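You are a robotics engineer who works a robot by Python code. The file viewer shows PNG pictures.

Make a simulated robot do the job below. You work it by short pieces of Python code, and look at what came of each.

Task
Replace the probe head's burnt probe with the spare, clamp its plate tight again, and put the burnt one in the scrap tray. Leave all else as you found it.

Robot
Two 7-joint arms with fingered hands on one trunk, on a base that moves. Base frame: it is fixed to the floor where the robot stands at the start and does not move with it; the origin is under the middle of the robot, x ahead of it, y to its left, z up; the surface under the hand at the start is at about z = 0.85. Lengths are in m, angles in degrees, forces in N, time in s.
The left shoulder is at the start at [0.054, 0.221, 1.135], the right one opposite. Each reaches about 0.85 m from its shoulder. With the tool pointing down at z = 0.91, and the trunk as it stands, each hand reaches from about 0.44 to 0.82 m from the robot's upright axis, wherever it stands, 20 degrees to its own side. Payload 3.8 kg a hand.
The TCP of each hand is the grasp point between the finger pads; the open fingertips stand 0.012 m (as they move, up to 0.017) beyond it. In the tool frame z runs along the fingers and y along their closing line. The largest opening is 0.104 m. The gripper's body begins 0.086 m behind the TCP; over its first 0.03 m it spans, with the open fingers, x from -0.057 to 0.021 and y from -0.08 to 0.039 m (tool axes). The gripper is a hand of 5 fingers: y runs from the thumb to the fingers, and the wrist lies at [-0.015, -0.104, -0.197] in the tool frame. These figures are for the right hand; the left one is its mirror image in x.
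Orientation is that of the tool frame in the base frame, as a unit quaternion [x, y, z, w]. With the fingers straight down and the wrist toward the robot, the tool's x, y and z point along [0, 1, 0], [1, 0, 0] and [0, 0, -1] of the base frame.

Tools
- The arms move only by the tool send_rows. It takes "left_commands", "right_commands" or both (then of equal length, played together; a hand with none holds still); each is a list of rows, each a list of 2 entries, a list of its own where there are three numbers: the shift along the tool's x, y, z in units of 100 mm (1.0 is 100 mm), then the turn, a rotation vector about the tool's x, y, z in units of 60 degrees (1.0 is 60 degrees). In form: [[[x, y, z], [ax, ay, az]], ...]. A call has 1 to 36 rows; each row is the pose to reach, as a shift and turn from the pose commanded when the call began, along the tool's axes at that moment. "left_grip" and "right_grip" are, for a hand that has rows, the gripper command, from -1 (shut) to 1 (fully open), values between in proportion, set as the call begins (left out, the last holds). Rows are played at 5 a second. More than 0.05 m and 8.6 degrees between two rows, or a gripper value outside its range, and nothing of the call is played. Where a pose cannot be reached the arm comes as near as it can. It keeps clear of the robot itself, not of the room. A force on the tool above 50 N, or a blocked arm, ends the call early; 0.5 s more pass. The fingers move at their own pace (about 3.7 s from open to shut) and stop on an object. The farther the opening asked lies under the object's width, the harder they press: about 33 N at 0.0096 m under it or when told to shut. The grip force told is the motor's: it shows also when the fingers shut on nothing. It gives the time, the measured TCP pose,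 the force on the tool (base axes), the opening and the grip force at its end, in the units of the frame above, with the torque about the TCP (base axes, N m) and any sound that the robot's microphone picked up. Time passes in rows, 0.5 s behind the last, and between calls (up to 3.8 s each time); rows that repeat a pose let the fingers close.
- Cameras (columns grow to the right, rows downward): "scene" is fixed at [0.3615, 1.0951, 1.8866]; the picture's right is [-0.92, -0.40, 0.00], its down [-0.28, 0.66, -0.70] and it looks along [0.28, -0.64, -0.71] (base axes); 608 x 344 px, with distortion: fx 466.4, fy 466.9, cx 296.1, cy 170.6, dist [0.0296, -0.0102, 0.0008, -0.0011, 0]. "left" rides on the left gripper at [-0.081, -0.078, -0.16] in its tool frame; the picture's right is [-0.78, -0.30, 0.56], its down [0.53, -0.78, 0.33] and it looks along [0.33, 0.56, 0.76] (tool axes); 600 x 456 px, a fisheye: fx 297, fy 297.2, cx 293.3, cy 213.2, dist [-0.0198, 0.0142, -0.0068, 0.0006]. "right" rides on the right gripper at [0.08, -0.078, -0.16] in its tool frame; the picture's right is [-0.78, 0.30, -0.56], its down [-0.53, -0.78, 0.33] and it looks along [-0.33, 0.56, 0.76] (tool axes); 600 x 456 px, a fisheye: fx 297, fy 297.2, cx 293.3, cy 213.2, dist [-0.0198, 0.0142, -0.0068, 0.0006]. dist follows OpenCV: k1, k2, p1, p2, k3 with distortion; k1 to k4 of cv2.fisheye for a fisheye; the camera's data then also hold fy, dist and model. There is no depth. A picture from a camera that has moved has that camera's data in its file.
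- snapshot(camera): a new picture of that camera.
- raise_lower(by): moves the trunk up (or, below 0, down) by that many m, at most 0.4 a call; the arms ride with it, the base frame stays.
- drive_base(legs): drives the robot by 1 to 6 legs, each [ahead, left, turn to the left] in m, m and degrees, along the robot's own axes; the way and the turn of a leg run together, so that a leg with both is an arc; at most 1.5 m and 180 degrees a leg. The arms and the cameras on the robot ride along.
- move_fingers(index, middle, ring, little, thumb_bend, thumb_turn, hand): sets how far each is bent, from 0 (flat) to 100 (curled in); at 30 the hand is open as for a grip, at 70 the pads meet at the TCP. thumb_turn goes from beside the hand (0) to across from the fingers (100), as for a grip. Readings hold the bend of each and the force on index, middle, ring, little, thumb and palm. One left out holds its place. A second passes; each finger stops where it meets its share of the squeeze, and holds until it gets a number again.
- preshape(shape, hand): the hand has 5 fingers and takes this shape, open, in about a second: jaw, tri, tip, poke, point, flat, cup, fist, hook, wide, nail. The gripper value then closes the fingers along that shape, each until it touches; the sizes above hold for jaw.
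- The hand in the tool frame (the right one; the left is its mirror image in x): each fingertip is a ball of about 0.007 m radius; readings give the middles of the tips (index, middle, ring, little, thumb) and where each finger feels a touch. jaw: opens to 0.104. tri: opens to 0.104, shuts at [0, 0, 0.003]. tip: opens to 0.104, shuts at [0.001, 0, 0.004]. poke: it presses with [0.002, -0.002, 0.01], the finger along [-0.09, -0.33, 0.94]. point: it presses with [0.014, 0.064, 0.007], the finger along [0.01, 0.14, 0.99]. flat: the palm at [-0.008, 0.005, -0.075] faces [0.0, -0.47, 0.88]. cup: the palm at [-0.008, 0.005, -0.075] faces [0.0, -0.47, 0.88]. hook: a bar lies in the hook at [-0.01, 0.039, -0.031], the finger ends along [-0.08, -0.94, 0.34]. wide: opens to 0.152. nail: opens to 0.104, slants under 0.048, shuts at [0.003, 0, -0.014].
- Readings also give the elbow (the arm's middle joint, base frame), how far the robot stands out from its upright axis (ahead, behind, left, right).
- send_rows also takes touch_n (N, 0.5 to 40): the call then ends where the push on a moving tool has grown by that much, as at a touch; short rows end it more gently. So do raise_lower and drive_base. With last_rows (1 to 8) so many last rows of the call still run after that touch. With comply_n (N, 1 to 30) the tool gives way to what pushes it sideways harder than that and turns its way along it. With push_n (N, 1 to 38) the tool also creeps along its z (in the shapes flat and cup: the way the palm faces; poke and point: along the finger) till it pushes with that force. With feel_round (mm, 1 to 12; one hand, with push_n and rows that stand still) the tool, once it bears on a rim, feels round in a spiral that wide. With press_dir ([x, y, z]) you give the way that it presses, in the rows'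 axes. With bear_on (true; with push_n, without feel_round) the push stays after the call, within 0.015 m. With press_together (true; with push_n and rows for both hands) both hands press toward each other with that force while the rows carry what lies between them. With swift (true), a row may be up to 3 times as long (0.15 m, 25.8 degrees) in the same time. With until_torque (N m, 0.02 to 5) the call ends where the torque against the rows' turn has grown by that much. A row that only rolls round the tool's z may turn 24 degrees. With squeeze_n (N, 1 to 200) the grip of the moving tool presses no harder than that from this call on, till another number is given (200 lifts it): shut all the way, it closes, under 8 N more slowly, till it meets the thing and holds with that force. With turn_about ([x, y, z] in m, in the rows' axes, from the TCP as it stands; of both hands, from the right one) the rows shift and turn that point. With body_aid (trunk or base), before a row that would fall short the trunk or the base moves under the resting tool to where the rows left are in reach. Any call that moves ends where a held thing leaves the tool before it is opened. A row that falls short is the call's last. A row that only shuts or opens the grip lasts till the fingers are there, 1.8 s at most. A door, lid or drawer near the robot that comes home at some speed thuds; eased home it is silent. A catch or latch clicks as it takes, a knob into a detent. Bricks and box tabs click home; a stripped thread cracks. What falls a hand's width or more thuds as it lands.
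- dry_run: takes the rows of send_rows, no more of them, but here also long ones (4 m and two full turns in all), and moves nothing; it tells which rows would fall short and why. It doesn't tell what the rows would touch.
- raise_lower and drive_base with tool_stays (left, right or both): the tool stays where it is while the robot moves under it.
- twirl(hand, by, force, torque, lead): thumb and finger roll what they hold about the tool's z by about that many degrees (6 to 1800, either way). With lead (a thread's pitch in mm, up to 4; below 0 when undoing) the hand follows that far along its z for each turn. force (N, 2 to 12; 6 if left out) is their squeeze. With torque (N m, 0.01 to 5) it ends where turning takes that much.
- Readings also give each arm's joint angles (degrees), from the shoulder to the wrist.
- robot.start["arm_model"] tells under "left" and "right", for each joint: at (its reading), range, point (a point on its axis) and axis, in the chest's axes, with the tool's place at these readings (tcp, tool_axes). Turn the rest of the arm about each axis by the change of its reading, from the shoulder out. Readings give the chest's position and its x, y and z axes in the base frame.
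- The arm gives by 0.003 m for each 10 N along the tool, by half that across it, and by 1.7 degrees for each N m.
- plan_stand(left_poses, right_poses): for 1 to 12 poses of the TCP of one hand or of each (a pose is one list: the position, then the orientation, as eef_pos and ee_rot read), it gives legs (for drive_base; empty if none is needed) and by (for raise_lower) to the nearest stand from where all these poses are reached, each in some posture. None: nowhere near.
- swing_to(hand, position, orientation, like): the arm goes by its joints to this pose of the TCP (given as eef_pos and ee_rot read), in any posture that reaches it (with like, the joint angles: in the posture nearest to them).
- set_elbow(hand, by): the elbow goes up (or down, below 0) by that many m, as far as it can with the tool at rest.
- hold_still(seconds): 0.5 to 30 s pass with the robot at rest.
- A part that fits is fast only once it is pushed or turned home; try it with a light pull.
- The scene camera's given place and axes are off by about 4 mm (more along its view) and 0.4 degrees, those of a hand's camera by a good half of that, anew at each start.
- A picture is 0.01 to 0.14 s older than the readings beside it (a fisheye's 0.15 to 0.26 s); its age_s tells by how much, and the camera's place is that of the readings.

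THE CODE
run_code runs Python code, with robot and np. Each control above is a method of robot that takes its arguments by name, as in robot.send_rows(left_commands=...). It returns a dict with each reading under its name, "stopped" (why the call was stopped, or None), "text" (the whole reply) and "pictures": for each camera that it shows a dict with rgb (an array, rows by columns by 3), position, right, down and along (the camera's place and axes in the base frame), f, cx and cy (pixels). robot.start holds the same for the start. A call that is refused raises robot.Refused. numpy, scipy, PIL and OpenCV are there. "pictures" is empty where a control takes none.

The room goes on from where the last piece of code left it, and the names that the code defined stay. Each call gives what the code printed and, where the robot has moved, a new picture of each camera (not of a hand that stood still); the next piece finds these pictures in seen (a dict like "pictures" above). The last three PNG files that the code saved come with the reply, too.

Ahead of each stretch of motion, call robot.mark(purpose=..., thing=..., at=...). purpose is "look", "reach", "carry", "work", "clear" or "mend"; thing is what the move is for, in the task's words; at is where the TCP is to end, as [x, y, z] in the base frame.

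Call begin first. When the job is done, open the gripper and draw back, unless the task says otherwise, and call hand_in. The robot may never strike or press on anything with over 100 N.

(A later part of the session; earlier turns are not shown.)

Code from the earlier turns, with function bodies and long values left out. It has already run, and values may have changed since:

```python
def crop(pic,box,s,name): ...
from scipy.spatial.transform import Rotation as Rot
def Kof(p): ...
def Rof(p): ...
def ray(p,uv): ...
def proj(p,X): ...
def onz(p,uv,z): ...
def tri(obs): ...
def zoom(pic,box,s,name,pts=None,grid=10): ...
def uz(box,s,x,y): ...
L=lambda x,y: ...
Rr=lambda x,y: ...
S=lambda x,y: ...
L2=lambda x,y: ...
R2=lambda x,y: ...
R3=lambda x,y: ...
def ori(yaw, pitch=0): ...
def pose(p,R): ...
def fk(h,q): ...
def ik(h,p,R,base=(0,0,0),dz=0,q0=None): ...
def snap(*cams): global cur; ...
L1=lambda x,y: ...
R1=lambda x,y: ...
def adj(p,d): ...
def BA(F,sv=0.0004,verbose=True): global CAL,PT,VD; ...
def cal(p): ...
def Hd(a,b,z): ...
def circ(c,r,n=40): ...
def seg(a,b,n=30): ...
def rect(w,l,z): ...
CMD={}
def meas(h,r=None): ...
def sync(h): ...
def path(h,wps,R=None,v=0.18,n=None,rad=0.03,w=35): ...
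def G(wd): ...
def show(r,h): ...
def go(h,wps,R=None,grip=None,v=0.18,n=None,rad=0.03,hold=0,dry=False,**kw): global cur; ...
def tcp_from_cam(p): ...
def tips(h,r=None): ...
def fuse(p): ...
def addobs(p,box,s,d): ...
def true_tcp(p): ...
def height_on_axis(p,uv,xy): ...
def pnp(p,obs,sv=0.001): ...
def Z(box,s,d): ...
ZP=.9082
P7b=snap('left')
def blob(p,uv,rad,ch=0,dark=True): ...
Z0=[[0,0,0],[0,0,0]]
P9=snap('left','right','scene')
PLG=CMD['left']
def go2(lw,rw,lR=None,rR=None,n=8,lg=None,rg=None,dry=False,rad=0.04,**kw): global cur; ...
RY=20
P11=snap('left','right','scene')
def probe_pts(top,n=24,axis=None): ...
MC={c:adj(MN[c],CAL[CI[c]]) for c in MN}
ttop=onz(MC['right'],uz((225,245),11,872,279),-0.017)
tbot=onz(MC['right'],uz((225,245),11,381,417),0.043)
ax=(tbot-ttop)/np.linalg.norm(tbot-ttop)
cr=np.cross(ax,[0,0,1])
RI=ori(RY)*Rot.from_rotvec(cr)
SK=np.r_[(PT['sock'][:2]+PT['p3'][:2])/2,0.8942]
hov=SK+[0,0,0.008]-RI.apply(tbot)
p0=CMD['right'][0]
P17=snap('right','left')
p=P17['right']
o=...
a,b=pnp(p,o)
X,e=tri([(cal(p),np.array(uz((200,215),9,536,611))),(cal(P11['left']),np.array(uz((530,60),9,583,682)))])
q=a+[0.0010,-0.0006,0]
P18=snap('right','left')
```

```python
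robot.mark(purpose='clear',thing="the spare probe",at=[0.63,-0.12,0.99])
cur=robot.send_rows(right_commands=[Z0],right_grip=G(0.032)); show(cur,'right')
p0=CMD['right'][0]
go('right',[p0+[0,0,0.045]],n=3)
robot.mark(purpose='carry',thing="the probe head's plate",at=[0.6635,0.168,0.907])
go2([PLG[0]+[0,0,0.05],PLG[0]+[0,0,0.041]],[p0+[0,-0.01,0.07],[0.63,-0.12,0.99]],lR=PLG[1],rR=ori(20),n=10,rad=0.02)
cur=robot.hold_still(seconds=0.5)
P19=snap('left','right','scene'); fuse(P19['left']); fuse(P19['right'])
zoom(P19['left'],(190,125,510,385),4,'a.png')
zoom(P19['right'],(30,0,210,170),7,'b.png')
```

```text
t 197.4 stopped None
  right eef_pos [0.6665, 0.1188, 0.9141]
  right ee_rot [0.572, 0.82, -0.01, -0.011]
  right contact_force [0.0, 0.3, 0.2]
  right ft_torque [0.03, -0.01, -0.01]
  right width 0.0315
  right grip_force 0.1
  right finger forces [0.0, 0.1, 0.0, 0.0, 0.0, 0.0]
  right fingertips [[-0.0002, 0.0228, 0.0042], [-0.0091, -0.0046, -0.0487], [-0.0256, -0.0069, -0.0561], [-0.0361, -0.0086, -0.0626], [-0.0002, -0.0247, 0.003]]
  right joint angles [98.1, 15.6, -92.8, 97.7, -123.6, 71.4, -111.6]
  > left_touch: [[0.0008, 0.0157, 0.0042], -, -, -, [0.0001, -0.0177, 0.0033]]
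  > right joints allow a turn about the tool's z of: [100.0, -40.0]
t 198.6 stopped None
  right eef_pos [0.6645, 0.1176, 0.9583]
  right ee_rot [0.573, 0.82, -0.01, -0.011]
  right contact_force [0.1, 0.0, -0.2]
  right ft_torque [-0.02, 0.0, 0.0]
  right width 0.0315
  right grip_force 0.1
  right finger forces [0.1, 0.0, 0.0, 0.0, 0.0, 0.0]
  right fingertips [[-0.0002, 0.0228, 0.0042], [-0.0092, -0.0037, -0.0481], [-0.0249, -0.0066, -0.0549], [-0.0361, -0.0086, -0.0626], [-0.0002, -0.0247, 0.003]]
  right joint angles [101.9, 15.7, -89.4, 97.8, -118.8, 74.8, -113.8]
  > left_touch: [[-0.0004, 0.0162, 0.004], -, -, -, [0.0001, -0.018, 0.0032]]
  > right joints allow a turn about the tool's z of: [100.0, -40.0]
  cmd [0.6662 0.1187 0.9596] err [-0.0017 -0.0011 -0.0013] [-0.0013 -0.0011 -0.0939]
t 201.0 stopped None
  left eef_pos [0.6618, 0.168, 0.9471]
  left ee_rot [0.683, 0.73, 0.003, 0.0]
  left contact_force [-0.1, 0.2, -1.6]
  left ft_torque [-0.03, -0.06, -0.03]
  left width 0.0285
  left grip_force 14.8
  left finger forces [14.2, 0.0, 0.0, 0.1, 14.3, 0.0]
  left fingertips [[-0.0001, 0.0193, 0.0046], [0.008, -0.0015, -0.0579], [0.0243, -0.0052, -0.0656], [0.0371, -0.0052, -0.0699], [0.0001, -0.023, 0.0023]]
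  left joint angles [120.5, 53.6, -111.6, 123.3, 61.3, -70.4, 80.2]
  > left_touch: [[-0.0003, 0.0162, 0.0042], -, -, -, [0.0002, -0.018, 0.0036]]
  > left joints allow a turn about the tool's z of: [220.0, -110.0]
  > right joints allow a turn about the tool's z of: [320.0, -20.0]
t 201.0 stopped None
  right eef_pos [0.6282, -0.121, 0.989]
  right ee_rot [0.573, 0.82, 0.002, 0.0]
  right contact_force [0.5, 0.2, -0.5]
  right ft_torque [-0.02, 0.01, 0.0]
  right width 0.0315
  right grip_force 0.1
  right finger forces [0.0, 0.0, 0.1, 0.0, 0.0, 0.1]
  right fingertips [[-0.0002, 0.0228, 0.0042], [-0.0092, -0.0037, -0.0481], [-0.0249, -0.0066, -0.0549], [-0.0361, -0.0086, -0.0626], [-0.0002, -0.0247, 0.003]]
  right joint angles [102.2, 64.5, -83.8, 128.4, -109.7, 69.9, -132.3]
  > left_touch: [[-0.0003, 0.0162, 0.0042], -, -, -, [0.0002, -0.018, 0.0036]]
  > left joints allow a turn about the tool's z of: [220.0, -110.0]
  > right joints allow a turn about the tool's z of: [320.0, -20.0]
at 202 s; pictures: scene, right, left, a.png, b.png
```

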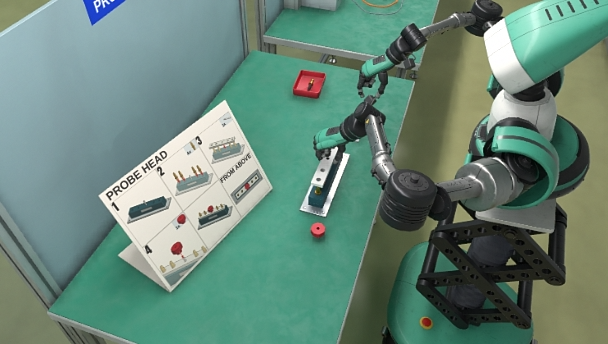

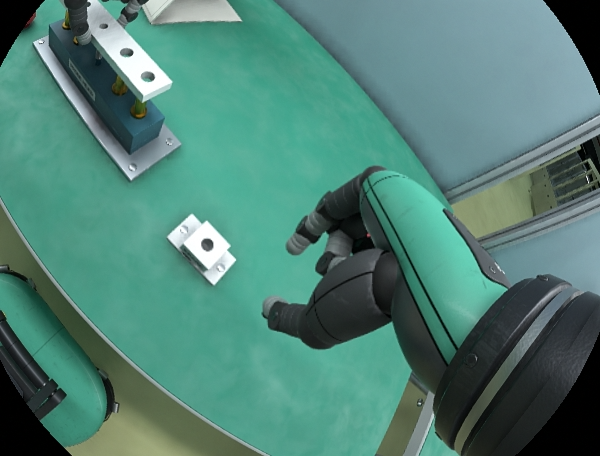

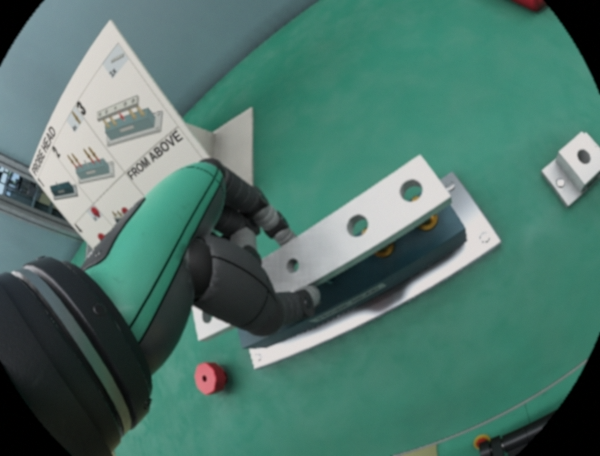

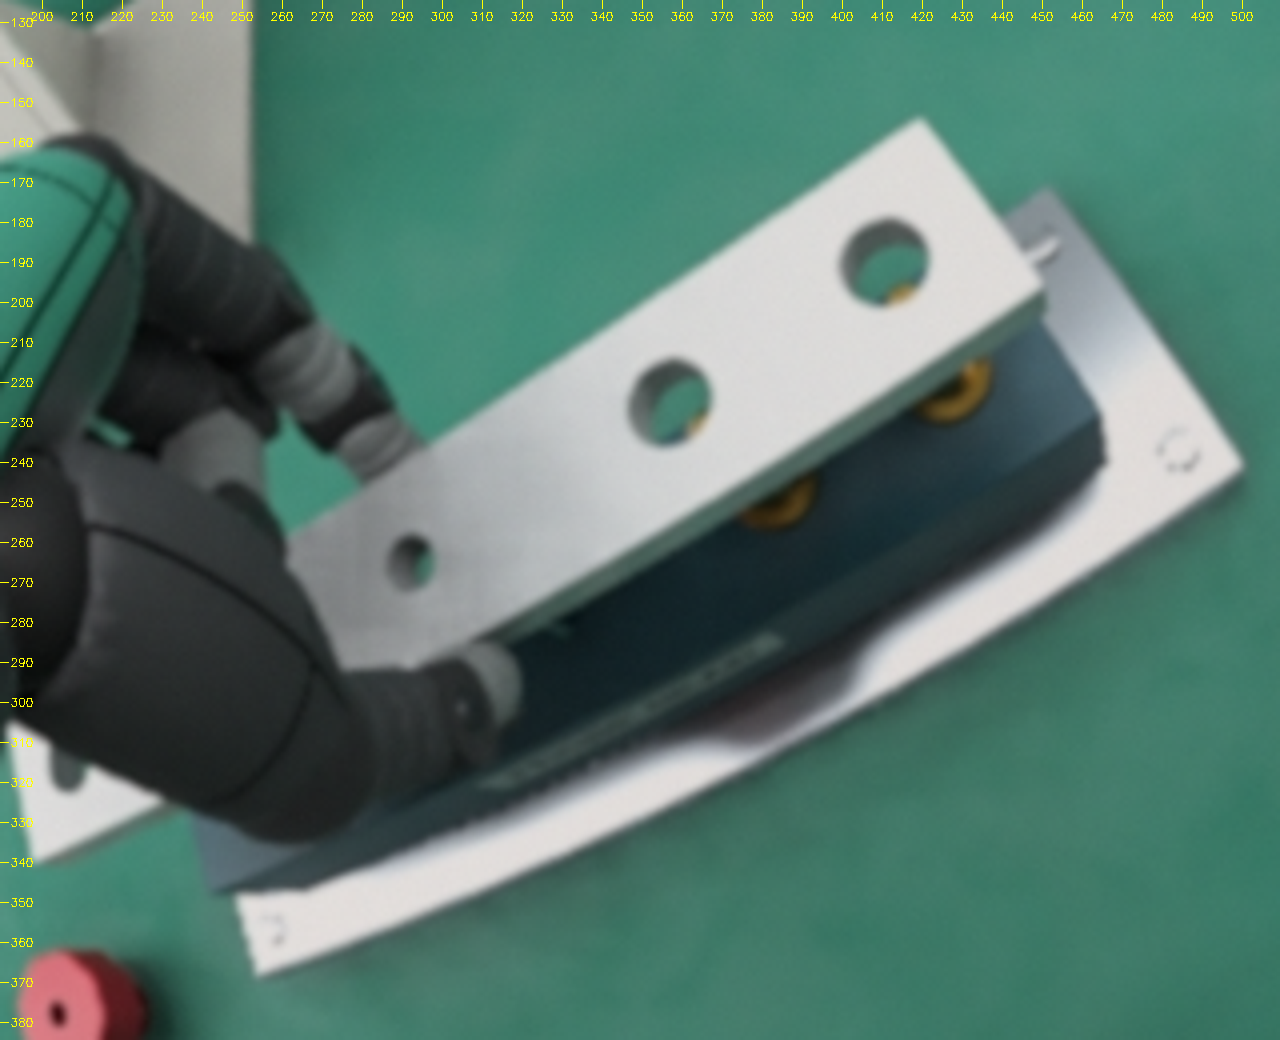

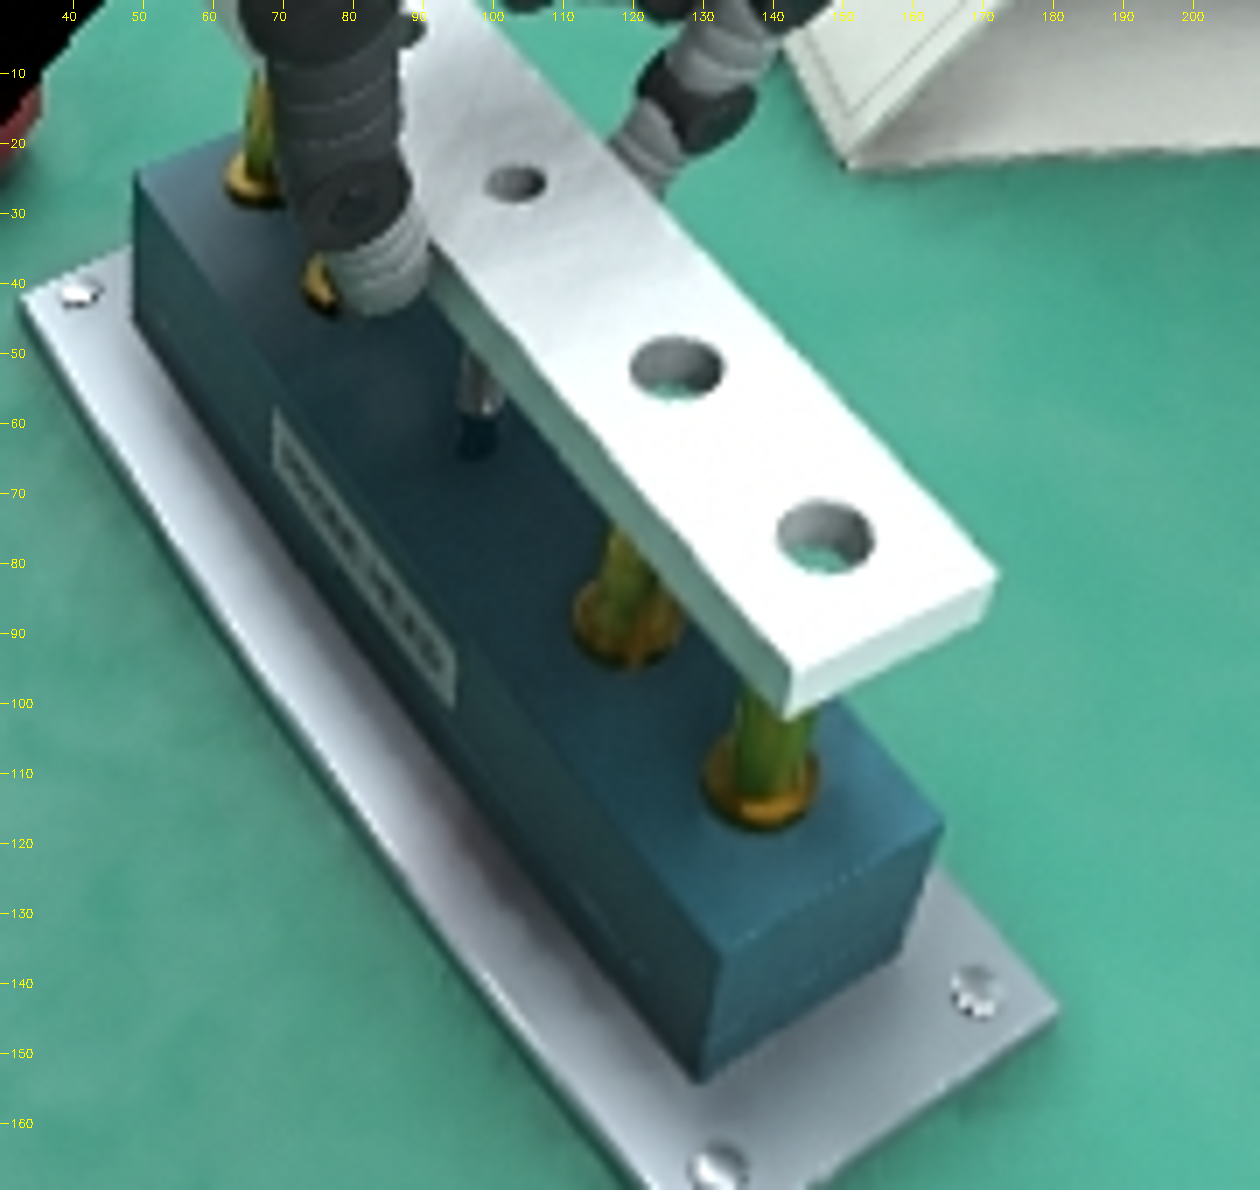

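```python
pl,pr=P19['left'],P19['right']
a,b=pnp(pl,Z((190,125),4,{'bNR':(1246,465),'bFR':(1048,186),'sNR':(1178,450),'bNL':(257,977),'nutT':(58,1014),'sNL':(273,928)}))
pnp(pr,Z((30,0),7,{'bNL':(19,299),'sNL':(79,293),'sNR':(718,1166),'bFR':(1060,1006),'blkNRtop':(720,953),'blkNRbot':(699,1085),'blkNLtop':(134,171)}))
for n,l,r_ in (('stud',(412,562),(516,184)),('p3',(670,402),(677,368)),('p4',(885,262),(826,537)),('plNR',(1046,286),(791,673)),('plFR',(921,116),(1001,572))):
    X,e=tri([(cal(pl),np.array(uz((190,125),4,*l))),(cal(pr),np.array(uz((30,0),7,*r_)))]); print(n,X,X-PT[n],e)
print('NL',onz(cal(pl),uz((190,125),4,34,864),0.9495)-PT['plNL'])
pnp(P9['left'],Z((190,125),4,{'bNR':(1266,406),'bFR':(1028,91),'sNR':(1186,386),'bNL':(149,985),'sNL':(165,935),'stud':(356,544),'p4':(846,189)}))
```

```text
pnp [0.0005 0.0003 0.0007 0.0003 0.     0.0007] [-0.4 -0.   0.1 -0.2 -0.  -0.1  0.8 -0.2 -0.1  0.1 -0.4  0.4]
tcp [0.6629 0.1669 0.9464] [ 0.1203 -0.0832  3.8092]
pnp [ 0.0001 -0.0008  0.0002 -0.0004 -0.0002  0.0005] [-0.1 -0.4  0.1 -0.2 -0.   0.2  0.3 -0.2  0.2 -0.2 -0.1 -0.3 -0.3  0.9]
tcp [ 0.628  -0.1204  0.9888] [ 0.282  -0.056  20.0417]
stud [0.6625 0.1683 0.9478] [0.0007 0.0005 0.0236] [array([-0.1, -0.3]), array([-0.2,  0.1])]
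p3 [0.6658 0.1181 0.9479] [0.0005 0.0001 0.0168] [array([-0.1, -0.3]), array([-0.2,  0.1])]
p4 [0.6685 0.0796 0.9478] [ 0.0006 -0.0002  0.0162] [array([-0.1, -0.3]), array([-0.2,  0.1])]
plNR [0.652  0.0609 0.9482] [-0.0001 -0.0002  0.0396] [array([-0., -0.]), array([-0.,  0.])]
plFR [0.6865 0.0631 0.9484] [ 0.0002 -0.0001  0.0402] [array([-0.1, -0.4]), array([-0.2,  0.1])]
NL [-0.0001 -0.0009  0.0416]
pnp [ 0.0001  0.0002  0.0001  0.0004 -0.0006  0.0001] [-0.2 -0.1  0.2  0.1  0.1  0.5  1.   0.3 -0.4  0.1 -0.3 -0.4 -0.2 -0.2]
tcp [0.6632 0.1674 0.9055] [ 0.2384 -0.1555  3.8407]
at 202 s; pictures: none, as the robot has not moved
```

```python
CMD['left']=(a,b)
q=a+[0.0001,0.0003,0]
go('left',[np.r_[q[:2],0.9025]],n=14,touch_n=4)
P20=snap('left','right'); fuse(P20['left']); fuse(P20['right'])
pts=np.vstack([seg(PT[i],PT[j],20) for i,j in (('plNL','plNR'),('plNR','plFR'),('plFR','plFL'),('plFL','plNL'))])
zoom(P20['left'],(190,125,510,385),4,'a.png')
zoom(dict(cal(pr),rgb=P20['right']['rgb']),(30,0,210,170),7,'b.png',pts)
```

```text
t 205.1 stopped stopped in row 14 (left hand): the force on the tool changed by as much as was asked; the commanded pose now lies on the row's line, as far along as the tool got
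  left eef_pos [0.6622, 0.1684, 0.9061]
  left ee_rot [0.683, 0.73, 0.003, 0.0]
  left contact_force [-0.2, 0.4, -1.6]
  left ft_torque [-0.02, 0.01, 0.01]
  left width 0.0292
  left grip_force 15.4
  left finger forces [14.2, 0.1, 0.0, 0.0, 14.1, 0.0]
  left fingertips [[-0.0001, 0.0193, 0.0046], [0.008, -0.0015, -0.0579], [0.0243, -0.0052, -0.0656], [0.0371, -0.0052, -0.0699], [0.0001, -0.023, 0.0023]]
  left joint angles [116.6, 52.8, -115.0, 122.9, 54.9, -67.2, 83.8]
  > left_touch: [[-0.0001, 0.0159, 0.0039], -, -, -, [-0.0001, -0.0175, 0.0022]]
  > left joints allow a turn about the tool's z of: [220.0, -110.0]
  > stopped in row 14 (left hand): the force on the tool changed by as much as was asked; the commanded pose now lies on the row's line, as far along as the tool got
  cmd [0.6622 0.1684 0.9061] err [0. 0. 0.] [0. 0. 0.]
at 205 s; pictures: scene, left, a.png, b.png
```

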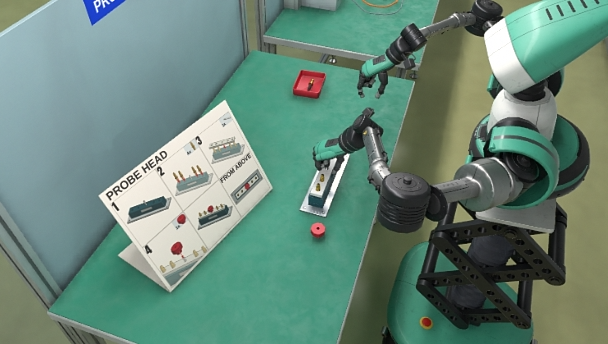

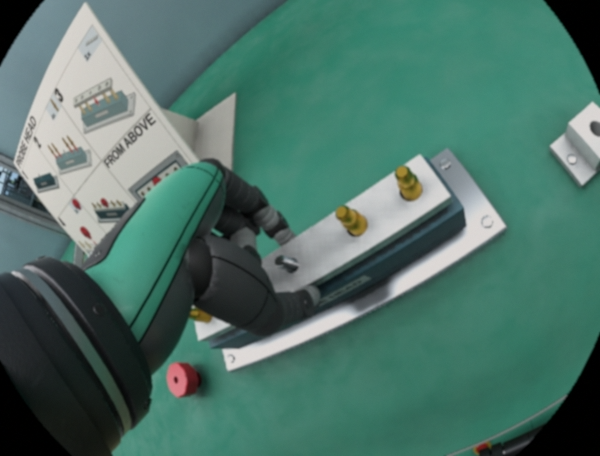

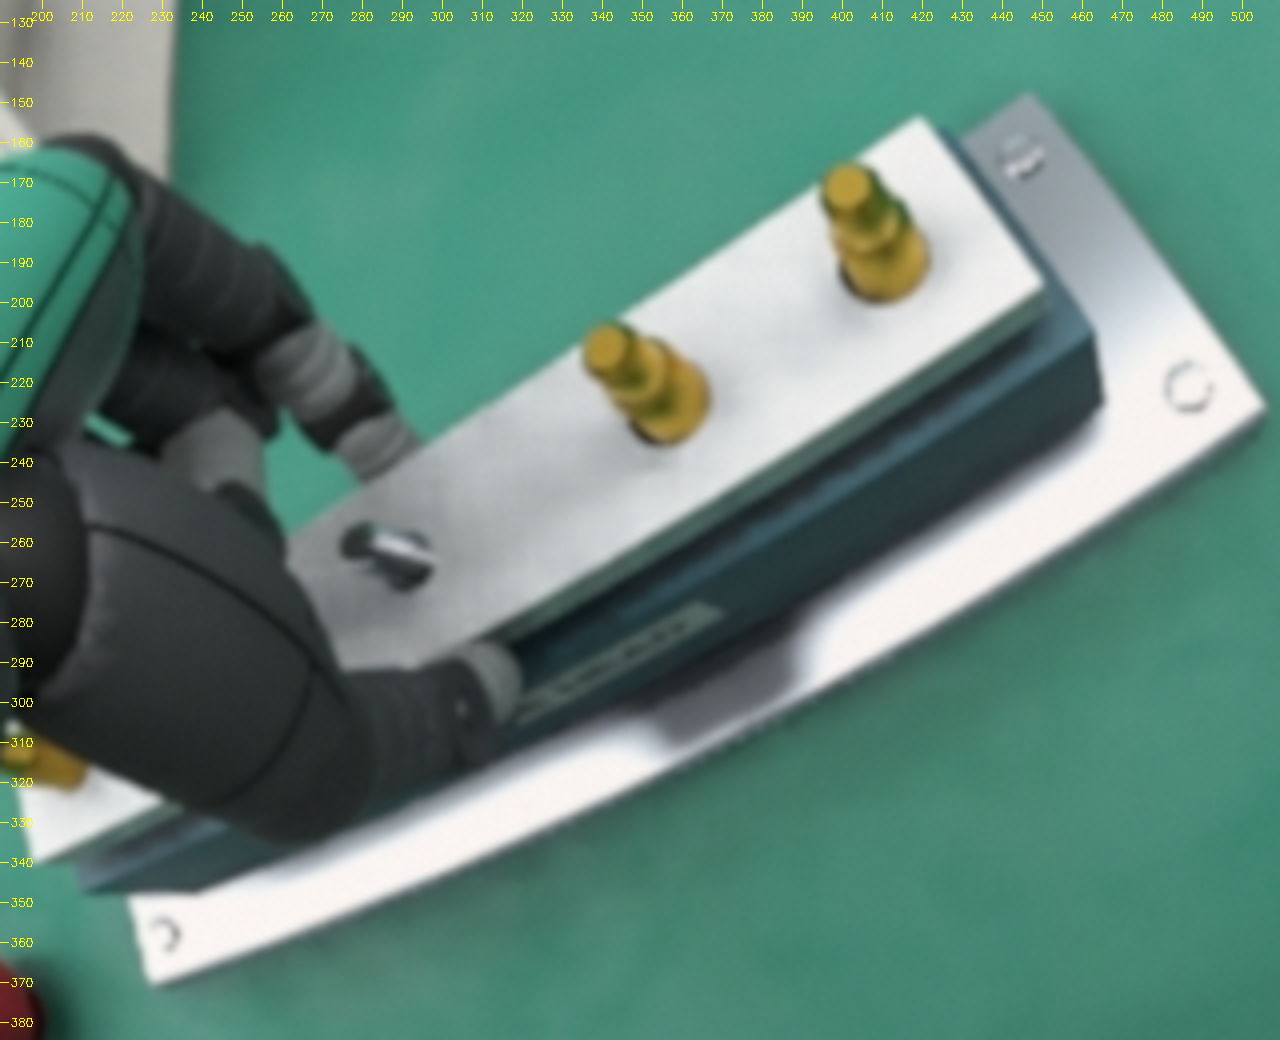

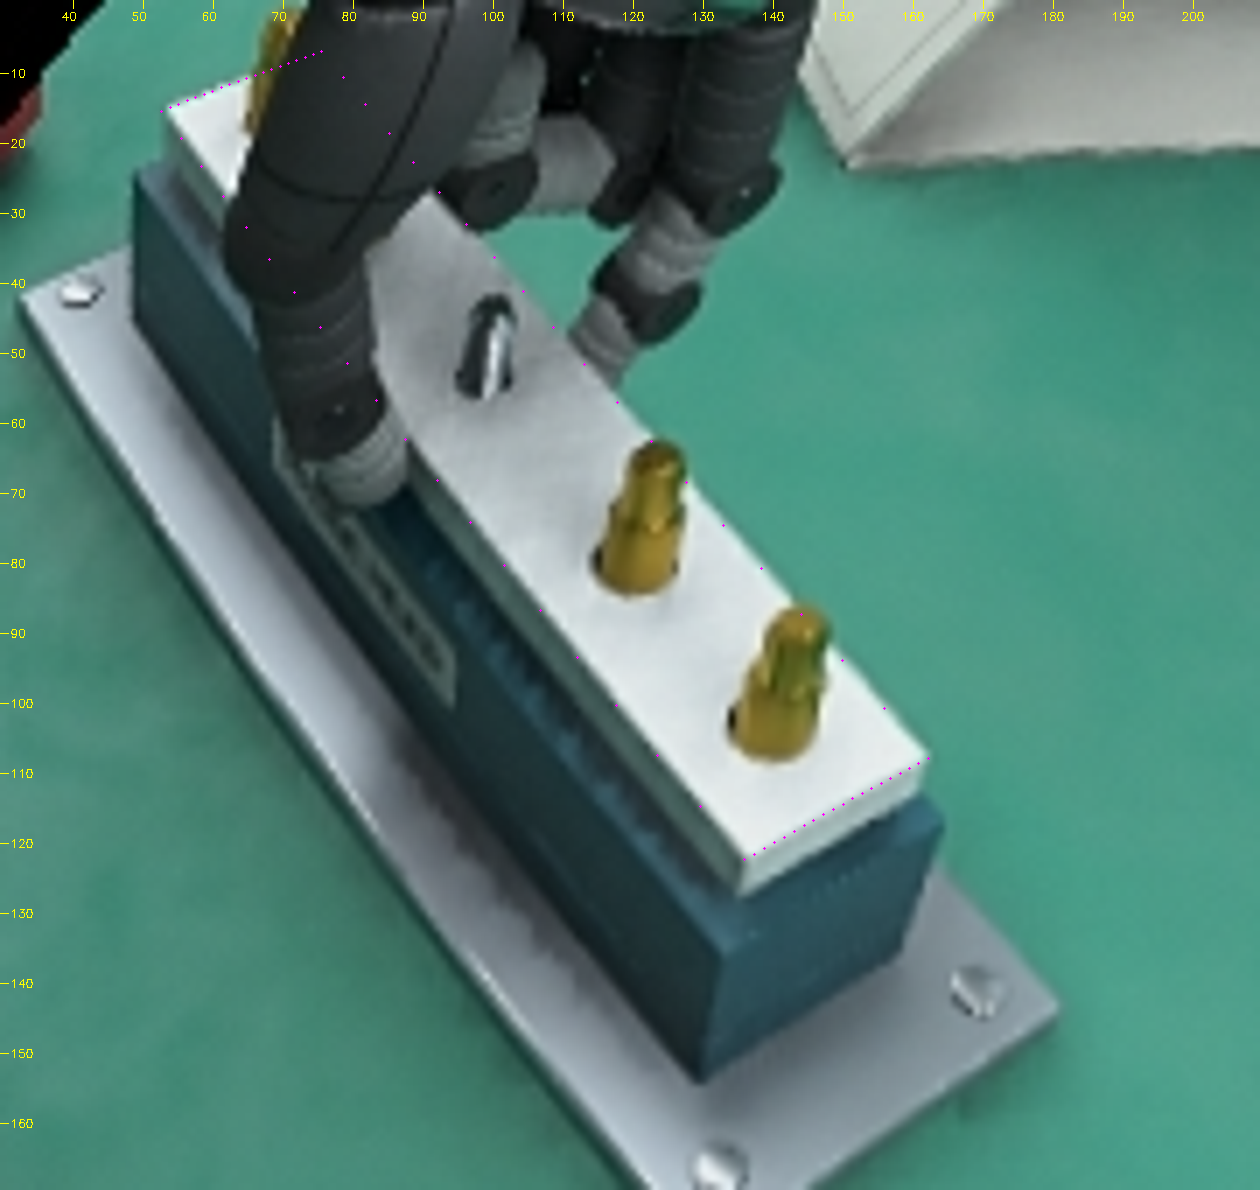

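```python
a,b=pnp(P20['left'],Z((190,125),4,{'bNR':(1268,406),'bFR':(1030,91),'sNR':(1188,386),'bNL':(150,986),'sNL':(165,935),'stud':(357,543),'p4':(847,187)}))
CMD['left']=(a,b)
a7,b7=true_tcp(P7b['left']); print(a7,b7.inv().apply(PT['nutT']-a7))
RN=ori(4.3)
tgt=PT['nutT']-RN.apply([-0.0002,-0.0012,-0.0032]); print(tgt)
robot.mark(purpose='clear',thing="the probe head's plate",at=[0.663,0.168,0.96])
cur=robot.send_rows(left_commands=[Z0],left_grip=G(0.054)); print(cur['left_width'])
robot.mark(purpose='reach',thing="the plate's clamp nut",at=[float(v) for v in tgt])
go('left',[a+[0,0,0.062],np.r_[tgt[:2],0.965],tgt],RN,rad=0.035,hold=2)
P21=snap('left','right'); p=P21['left']; fuse(p)
uv=blob(p,(292,265),10); print(uv,'nut in tool',onz(MC['left'],uv,-0.0032))
zoom(cal(p),(250,0,530,330),4,'a.png',[PT[k] for k in ('p1','p2','stud','plNL','plFL','bNL','bFL','sNL','nutT')])
zoom(dict(cal(pr),rgb=P21['right']['rgb']),(30,0,210,170),6,'b.png',pts)
```

```text
pnp [ 0.0005 -0.      0.0006  0.     -0.0001  0.0005] [-0.3 -0.3  0.  -0.1  0.   0.3  0.8  0.1 -0.4  0.1 -0.3 -0.2  0.2  0.1]
tcp [0.6634 0.1677 0.9053] [ 0.2011 -0.0852  3.8303]
[0.6152 0.361  0.8741] [ 0.0007 -0.0012 -0.0031]
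[0.6151 0.3618 0.874 ]
0.0536
t 209.6 stopped None
  left eef_pos [0.6138, 0.3627, 0.8739]
  left ee_rot [0.681, 0.732, 0.001, 0.002]
  left contact_force [0.9, 0.9, 0.7]
  left ft_torque [-0.02, 0.02, 0.02]
  left width 0.0536
  left grip_force 0.0
  left finger forces [0.0, 0.1, 0.0, 0.1, 0.0, 0.0]
  left fingertips [[0.0011, 0.0339, 0.004], [0.0087, -0.004, -0.0468], [0.026, -0.007, -0.0561], [0.0378, -0.0079, -0.0617], [0.0004, -0.0364, 0.0028]]
  left joint angles [114.3, 93.3, -117.3, 127.9, 53.6, -54.5, 50.9]
  > left joints allow a turn about the tool's z of: [210.0, -120.0]
  cmd [0.6151 0.3618 0.874 ] err [-0.0013  0.0009 -0.0001] [-0.0719 -0.246  -0.1658]
[294.0991 263.0804] nut in tool [-0.0011 -0.0008 -0.0032]
at 210 s; pictures: scene, left, a.png, b.png
```

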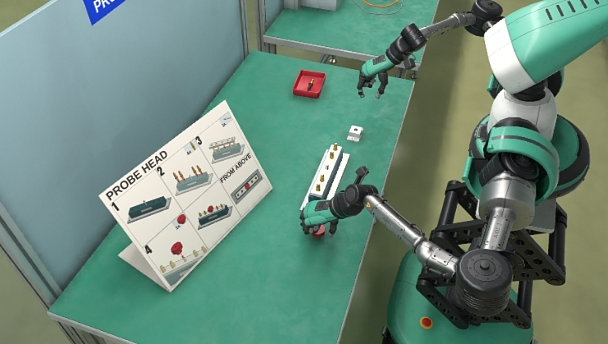

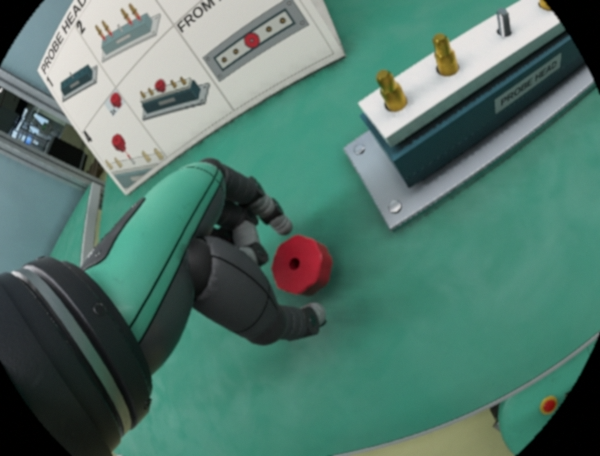

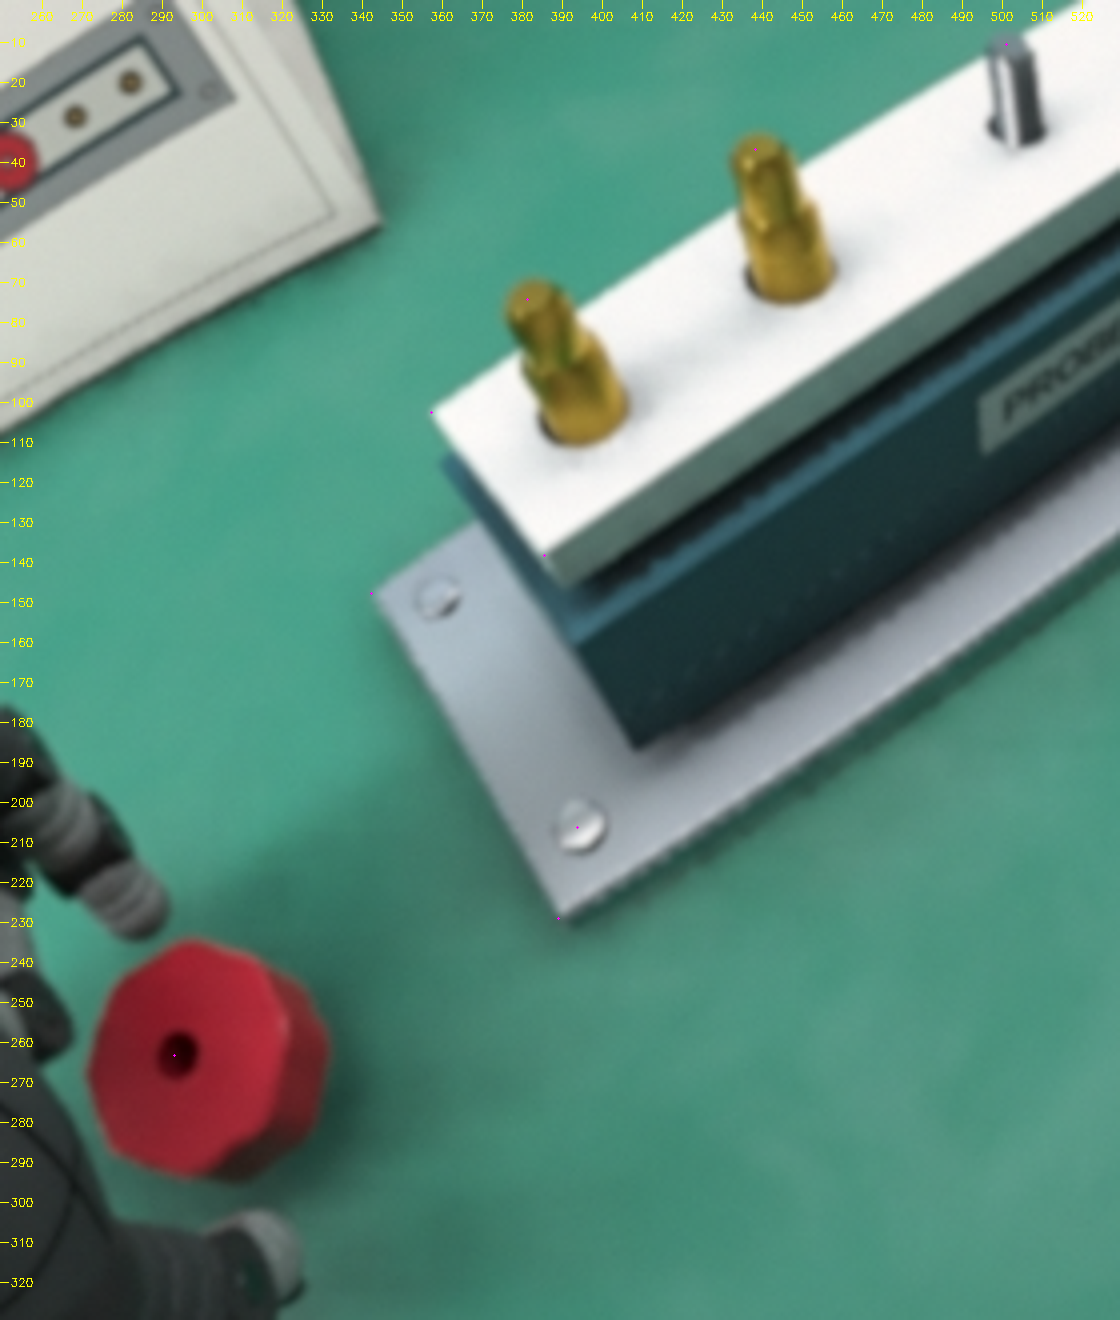

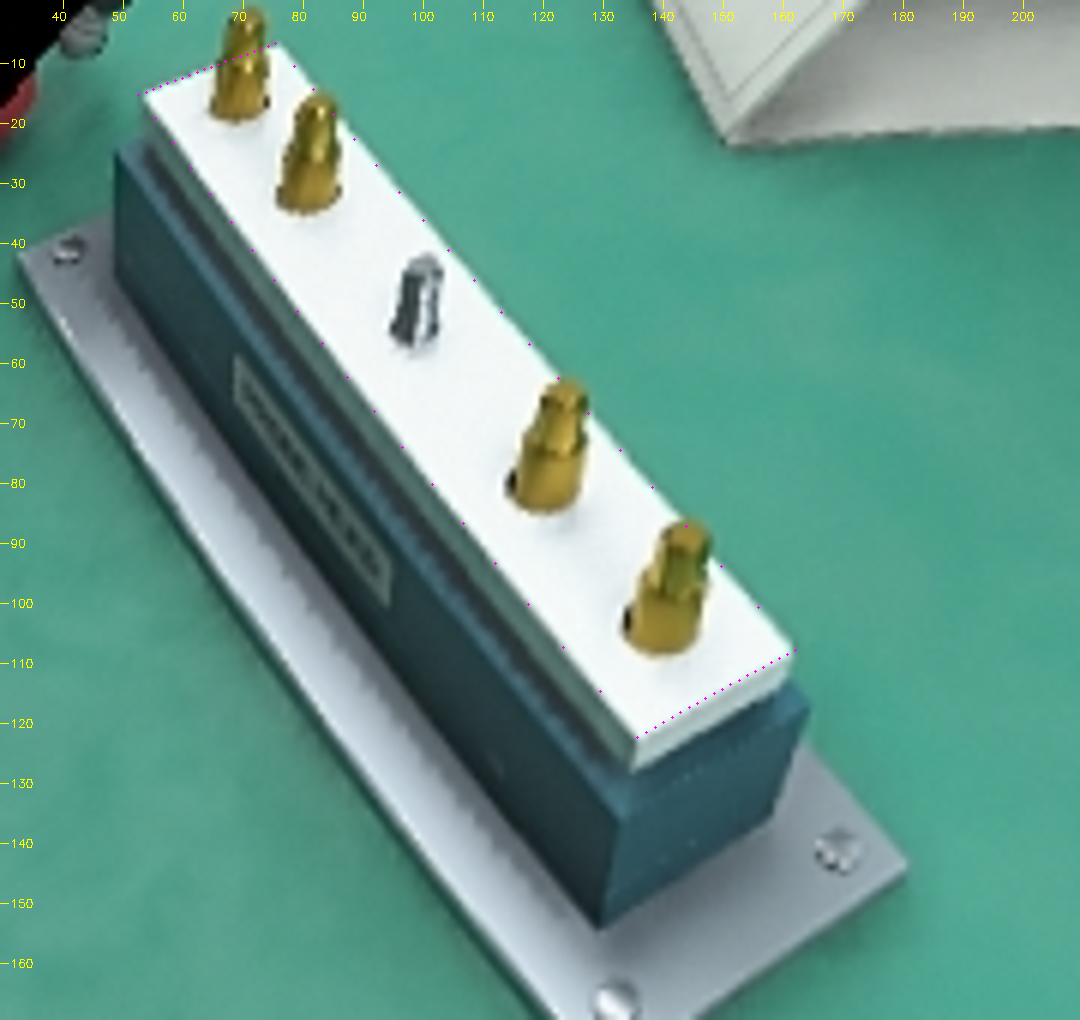

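```python
a,b=pnp(p,Z((250,0),4,{'p1':(532,300),'p2':(758,151),'stud':(1007,43),'bNL':(561,917),'bFL':(374,596),'sNL':(580,826),'nutT':(178,1055)}))
CMD['left']=(a,b)
go('left',[a+b.apply([-0.0011,0,0])],n=1,grip=G(0.05))
cur=robot.send_rows(left_commands=[Z0],left_grip=-1,squeeze_n=10); show(cur,'left')
P22=snap('left'); uv=blob(P22['left'],(292,265),10); nt=onz(MC['left'],uv,-0.0032); print(uv,nt)
if cur['left_finger forces'][0]>5 and cur['left_finger forces'][4]>5:
    ST=np.r_[(PT['stud'][:2]+PT['nut'][:2])/2,PT['stud'][2]]
    hov=ST+[0,0,0.006+0.0275]-RN.apply(nt)
    robot.mark(purpose='carry',thing="the plate's clamp nut",at=[float(hov[0]),float(hov[1]),0.941])
    p0=CMD['left'][0]
    go('left',[np.r_[p0[:2],0.98],np.r_[hov[:2],0.98],hov],RN,rad=0.03,v=0.16,hold=2)
    P23=snap('left','right'); p=P23['left']; fuse(p)
    zoom(p,(230,155,510,385),5,'a.png')
    zoom(dict(cal(pr),rgb=P23['right']['rgb']),(60,0,150,80),12,'b.png',np.vstack([circ(ST+[0,0,.0335],.0192),circ(ST+[0,0,.0335],.0037,12),ST]))
```

```text
pnp [-0.0005  0.0001 -0.0002 -0.0004  0.0002 -0.0006] [-0.3 -0.1 -0.1 -0.2  0.3  0.6  0.   0.1  0.  -0.6  0.1  0.2 -0.   0. ]
tcp [0.6147 0.3626 0.8741] [-0.0272 -0.1652  4.2281]
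t 210.3 stopped None
  left eef_pos [0.6142, 0.3607, 0.8752]
  left ee_rot [0.681, 0.732, 0.001, 0.002]
  left contact_force [-0.6, 0.2, 0.1]
  left ft_torque [0.03, -0.01, -0.01]
  left width 0.0459
  left grip_force 0.0
  left finger forces [0.0, 0.0, 0.1, 0.0, 0.0, 0.0]
  left fingertips [[-0.0006, 0.0289, 0.0042], [0.0087, -0.004, -0.0468], [0.0245, -0.0073, -0.0551], [0.0365, -0.0079, -0.0616], [0.0004, -0.031, 0.0032]]
  left joint angles [114.3, 93.2, -117.2, 128.1, 53.5, -54.6, 51.1]
  > left joints allow a turn about the tool's z of: [210.0, -120.0]
  cmd [0.6148 0.3615 0.8741] err [-0.0006 -0.0008  0.0011] [-0.0508 -0.0799 -0.094 ]
t 211.9 stopped None
  left eef_pos [0.6145, 0.3605, 0.8753]
  left ee_rot [0.681, 0.732, 0.001, 0.002]
  left contact_force [1.1, -0.8, -0.2]
  left ft_torque [0.0, 0.0, 0.01]
  left width 0.0323
  left grip_force 9.8
  left finger forces [9.3, 0.0, 0.0, 0.0, 9.0, 0.0]
  left fingertips [[0.0006, 0.0236, 0.004], [0.0091, -0.0039, -0.0537], [0.0247, -0.0072, -0.0605], [0.0362, -0.007, -0.0673], [-0.0001, -0.0255, 0.0033]]
  left joint angles [114.2, 93.2, -117.2, 128.1, 53.5, -54.6, 51.1]
  > left_touch: [[0.0002, 0.018, 0.0042], -, -, -, [-0.0005, -0.0203, 0.0028]]
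  > left joints allow a turn about the tool's z of: [210.0, -120.0]
[292.7928 262.7785] [-0.0003 -0.0001 -0.0032]
t 214.6 stopped None
  left eef_pos [0.6626, 0.1673, 0.9547]
  left ee_rot [0.681, 0.732, 0.002, 0.001]
  left contact_force [-0.1, 0.4, -0.5]
  left ft_torque [0.0, 0.0, 0.01]
  left width 0.033
  left grip_force 10.5
  left finger forces [9.9, 0.0, 0.0, 0.1, 9.9, 0.0]
  left fingertips [[-0.0007, 0.0236, 0.0038], [0.0092, -0.0023, -0.0581], [0.0251, -0.0055, -0.0654], [0.0371, -0.0046, -0.07], [-0.0001, -0.0255, 0.0033]]
  left joint angles [121.3, 53.7, -111.0, 123.3, 62.5, -71.0, 79.9]
  > left_touch: [[-0.0004, 0.0188, 0.004], -, -, -, [-0.0017, -0.0195, 0.0031]]
  > left joints allow a turn about the tool's z of: [220.0, -130.0]
  cmd [0.6619 0.1682 0.9544] err [ 0.0007 -0.0009  0.0003] [ 0.0901 -0.2399 -0.1658]
at 215 s; pictures: scene, left, a.png, b.png
```

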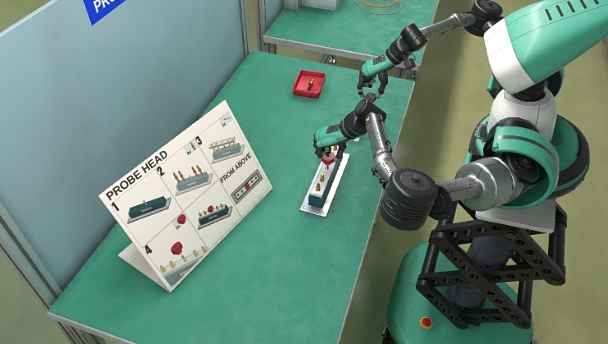

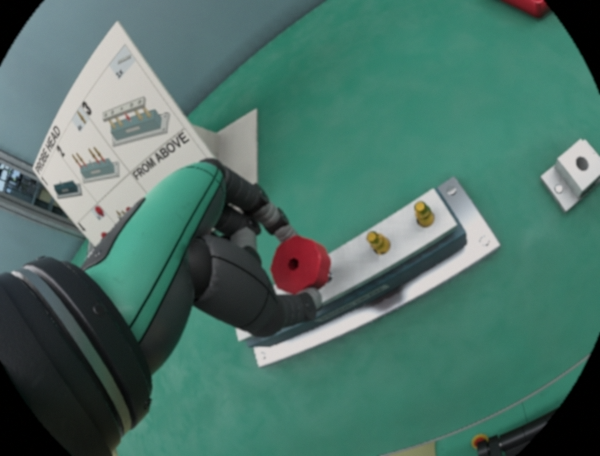

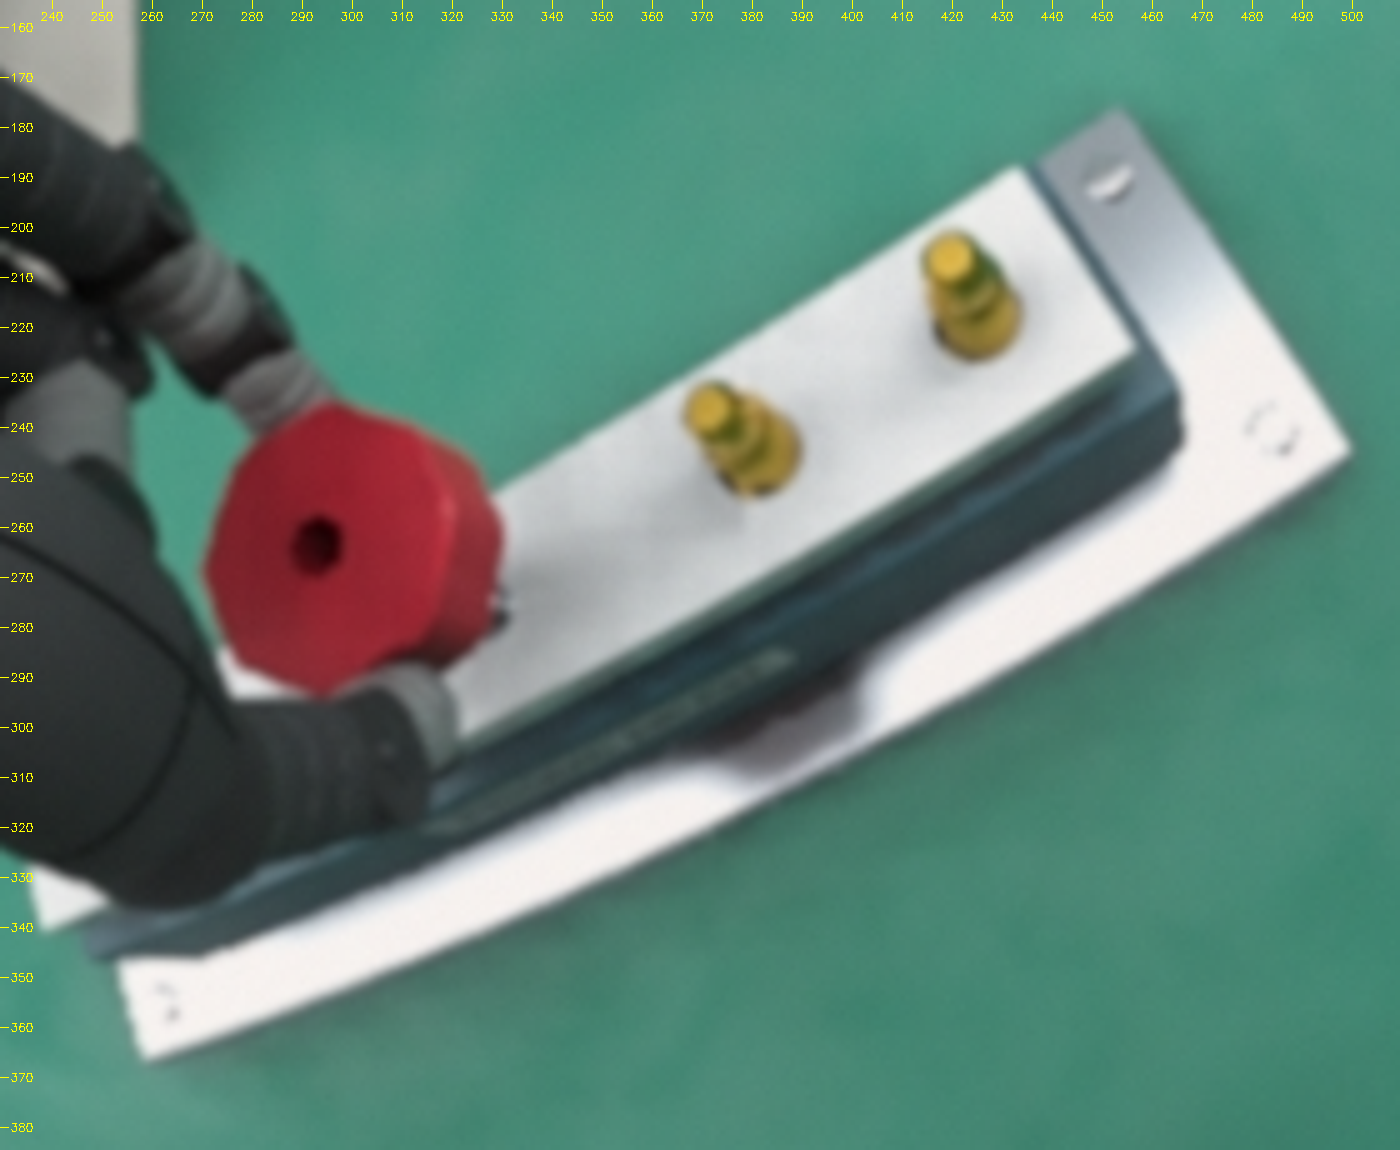

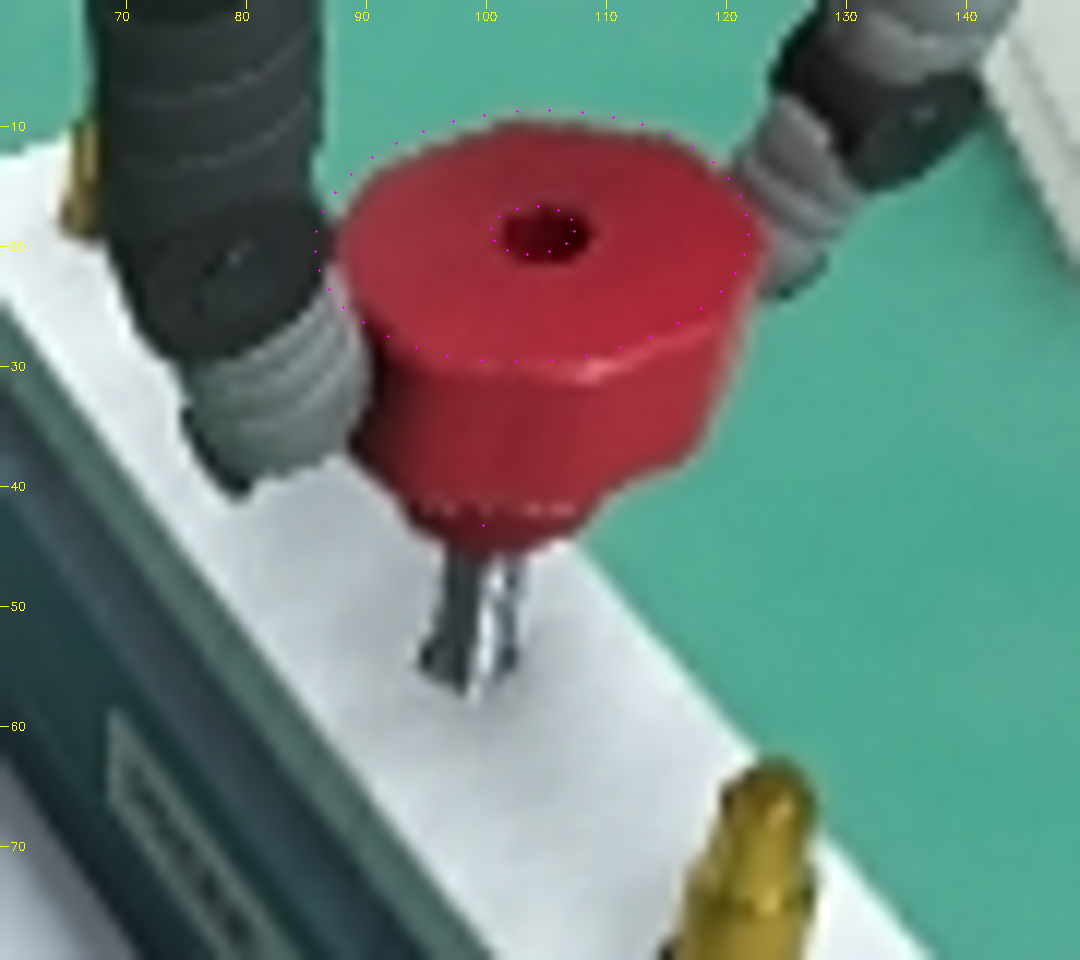

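```python
a,b=pnp(p,Z((230,155),5,{'p4':(950,258),'p3':(709,408),'bNR':(1354,450),'bFR':(1120,104),'bNL':(143,1063),'sNR':(1273,429)}))
uv=blob(p,(292,264),10)
X,e=tri([(cal(p),uv),(cal(pr),np.array(uz((60,0),12,546,235)))]); print(uv,X-ST,e, 'by hand',a+b.apply(onz(MC['left'],uv,-0.0032))-ST)
for k,q in (('p4',(685,535)),('p3',(566,393)),('stud',(425,266))): print(k,proj(cal(pr),PT[k])[0]-uz((30,0),6,*q))
zoom(dict(cal(pr),rgb=P23['right']['rgb']),(70,0,140,65),14,'b.png',np.vstack([circ(X,.0190),circ(X-[0,0,.016],.0190),circ(X-[0,0,.0272],.011),circ(np.r_[ST[:2],ZP],.0035,12)]))
zoom(cal(p),(260,225,345,305),11,'a.png',np.vstack([circ(X,.0190),circ(X-[0,0,.016],.0190)]))
```

```text
pnp [0.0002 0.0006 0.0006 0.0003 0.     0.0003] [-0.1 -0.3  0.1  0.3 -0.1 -0.1 -0.1  0.1  0.2  0.1 -0.   0.2]
tcp [0.6628 0.1672 0.9538] [-0.0512 -0.1108  4.308 ]
[292.9953 263.4623] [ 0.0003 -0.0015  0.0337] [array([-0.1, -0.5]), array([-0.3,  0.1])] by hand [ 0.0003 -0.001   0.0329]
p4 [-0.3284 -0.6163]
p3 [-0.8884 -0.2293]
stud [-0.5029 -0.5105]
at 215 s; pictures: b.png, a.png
```

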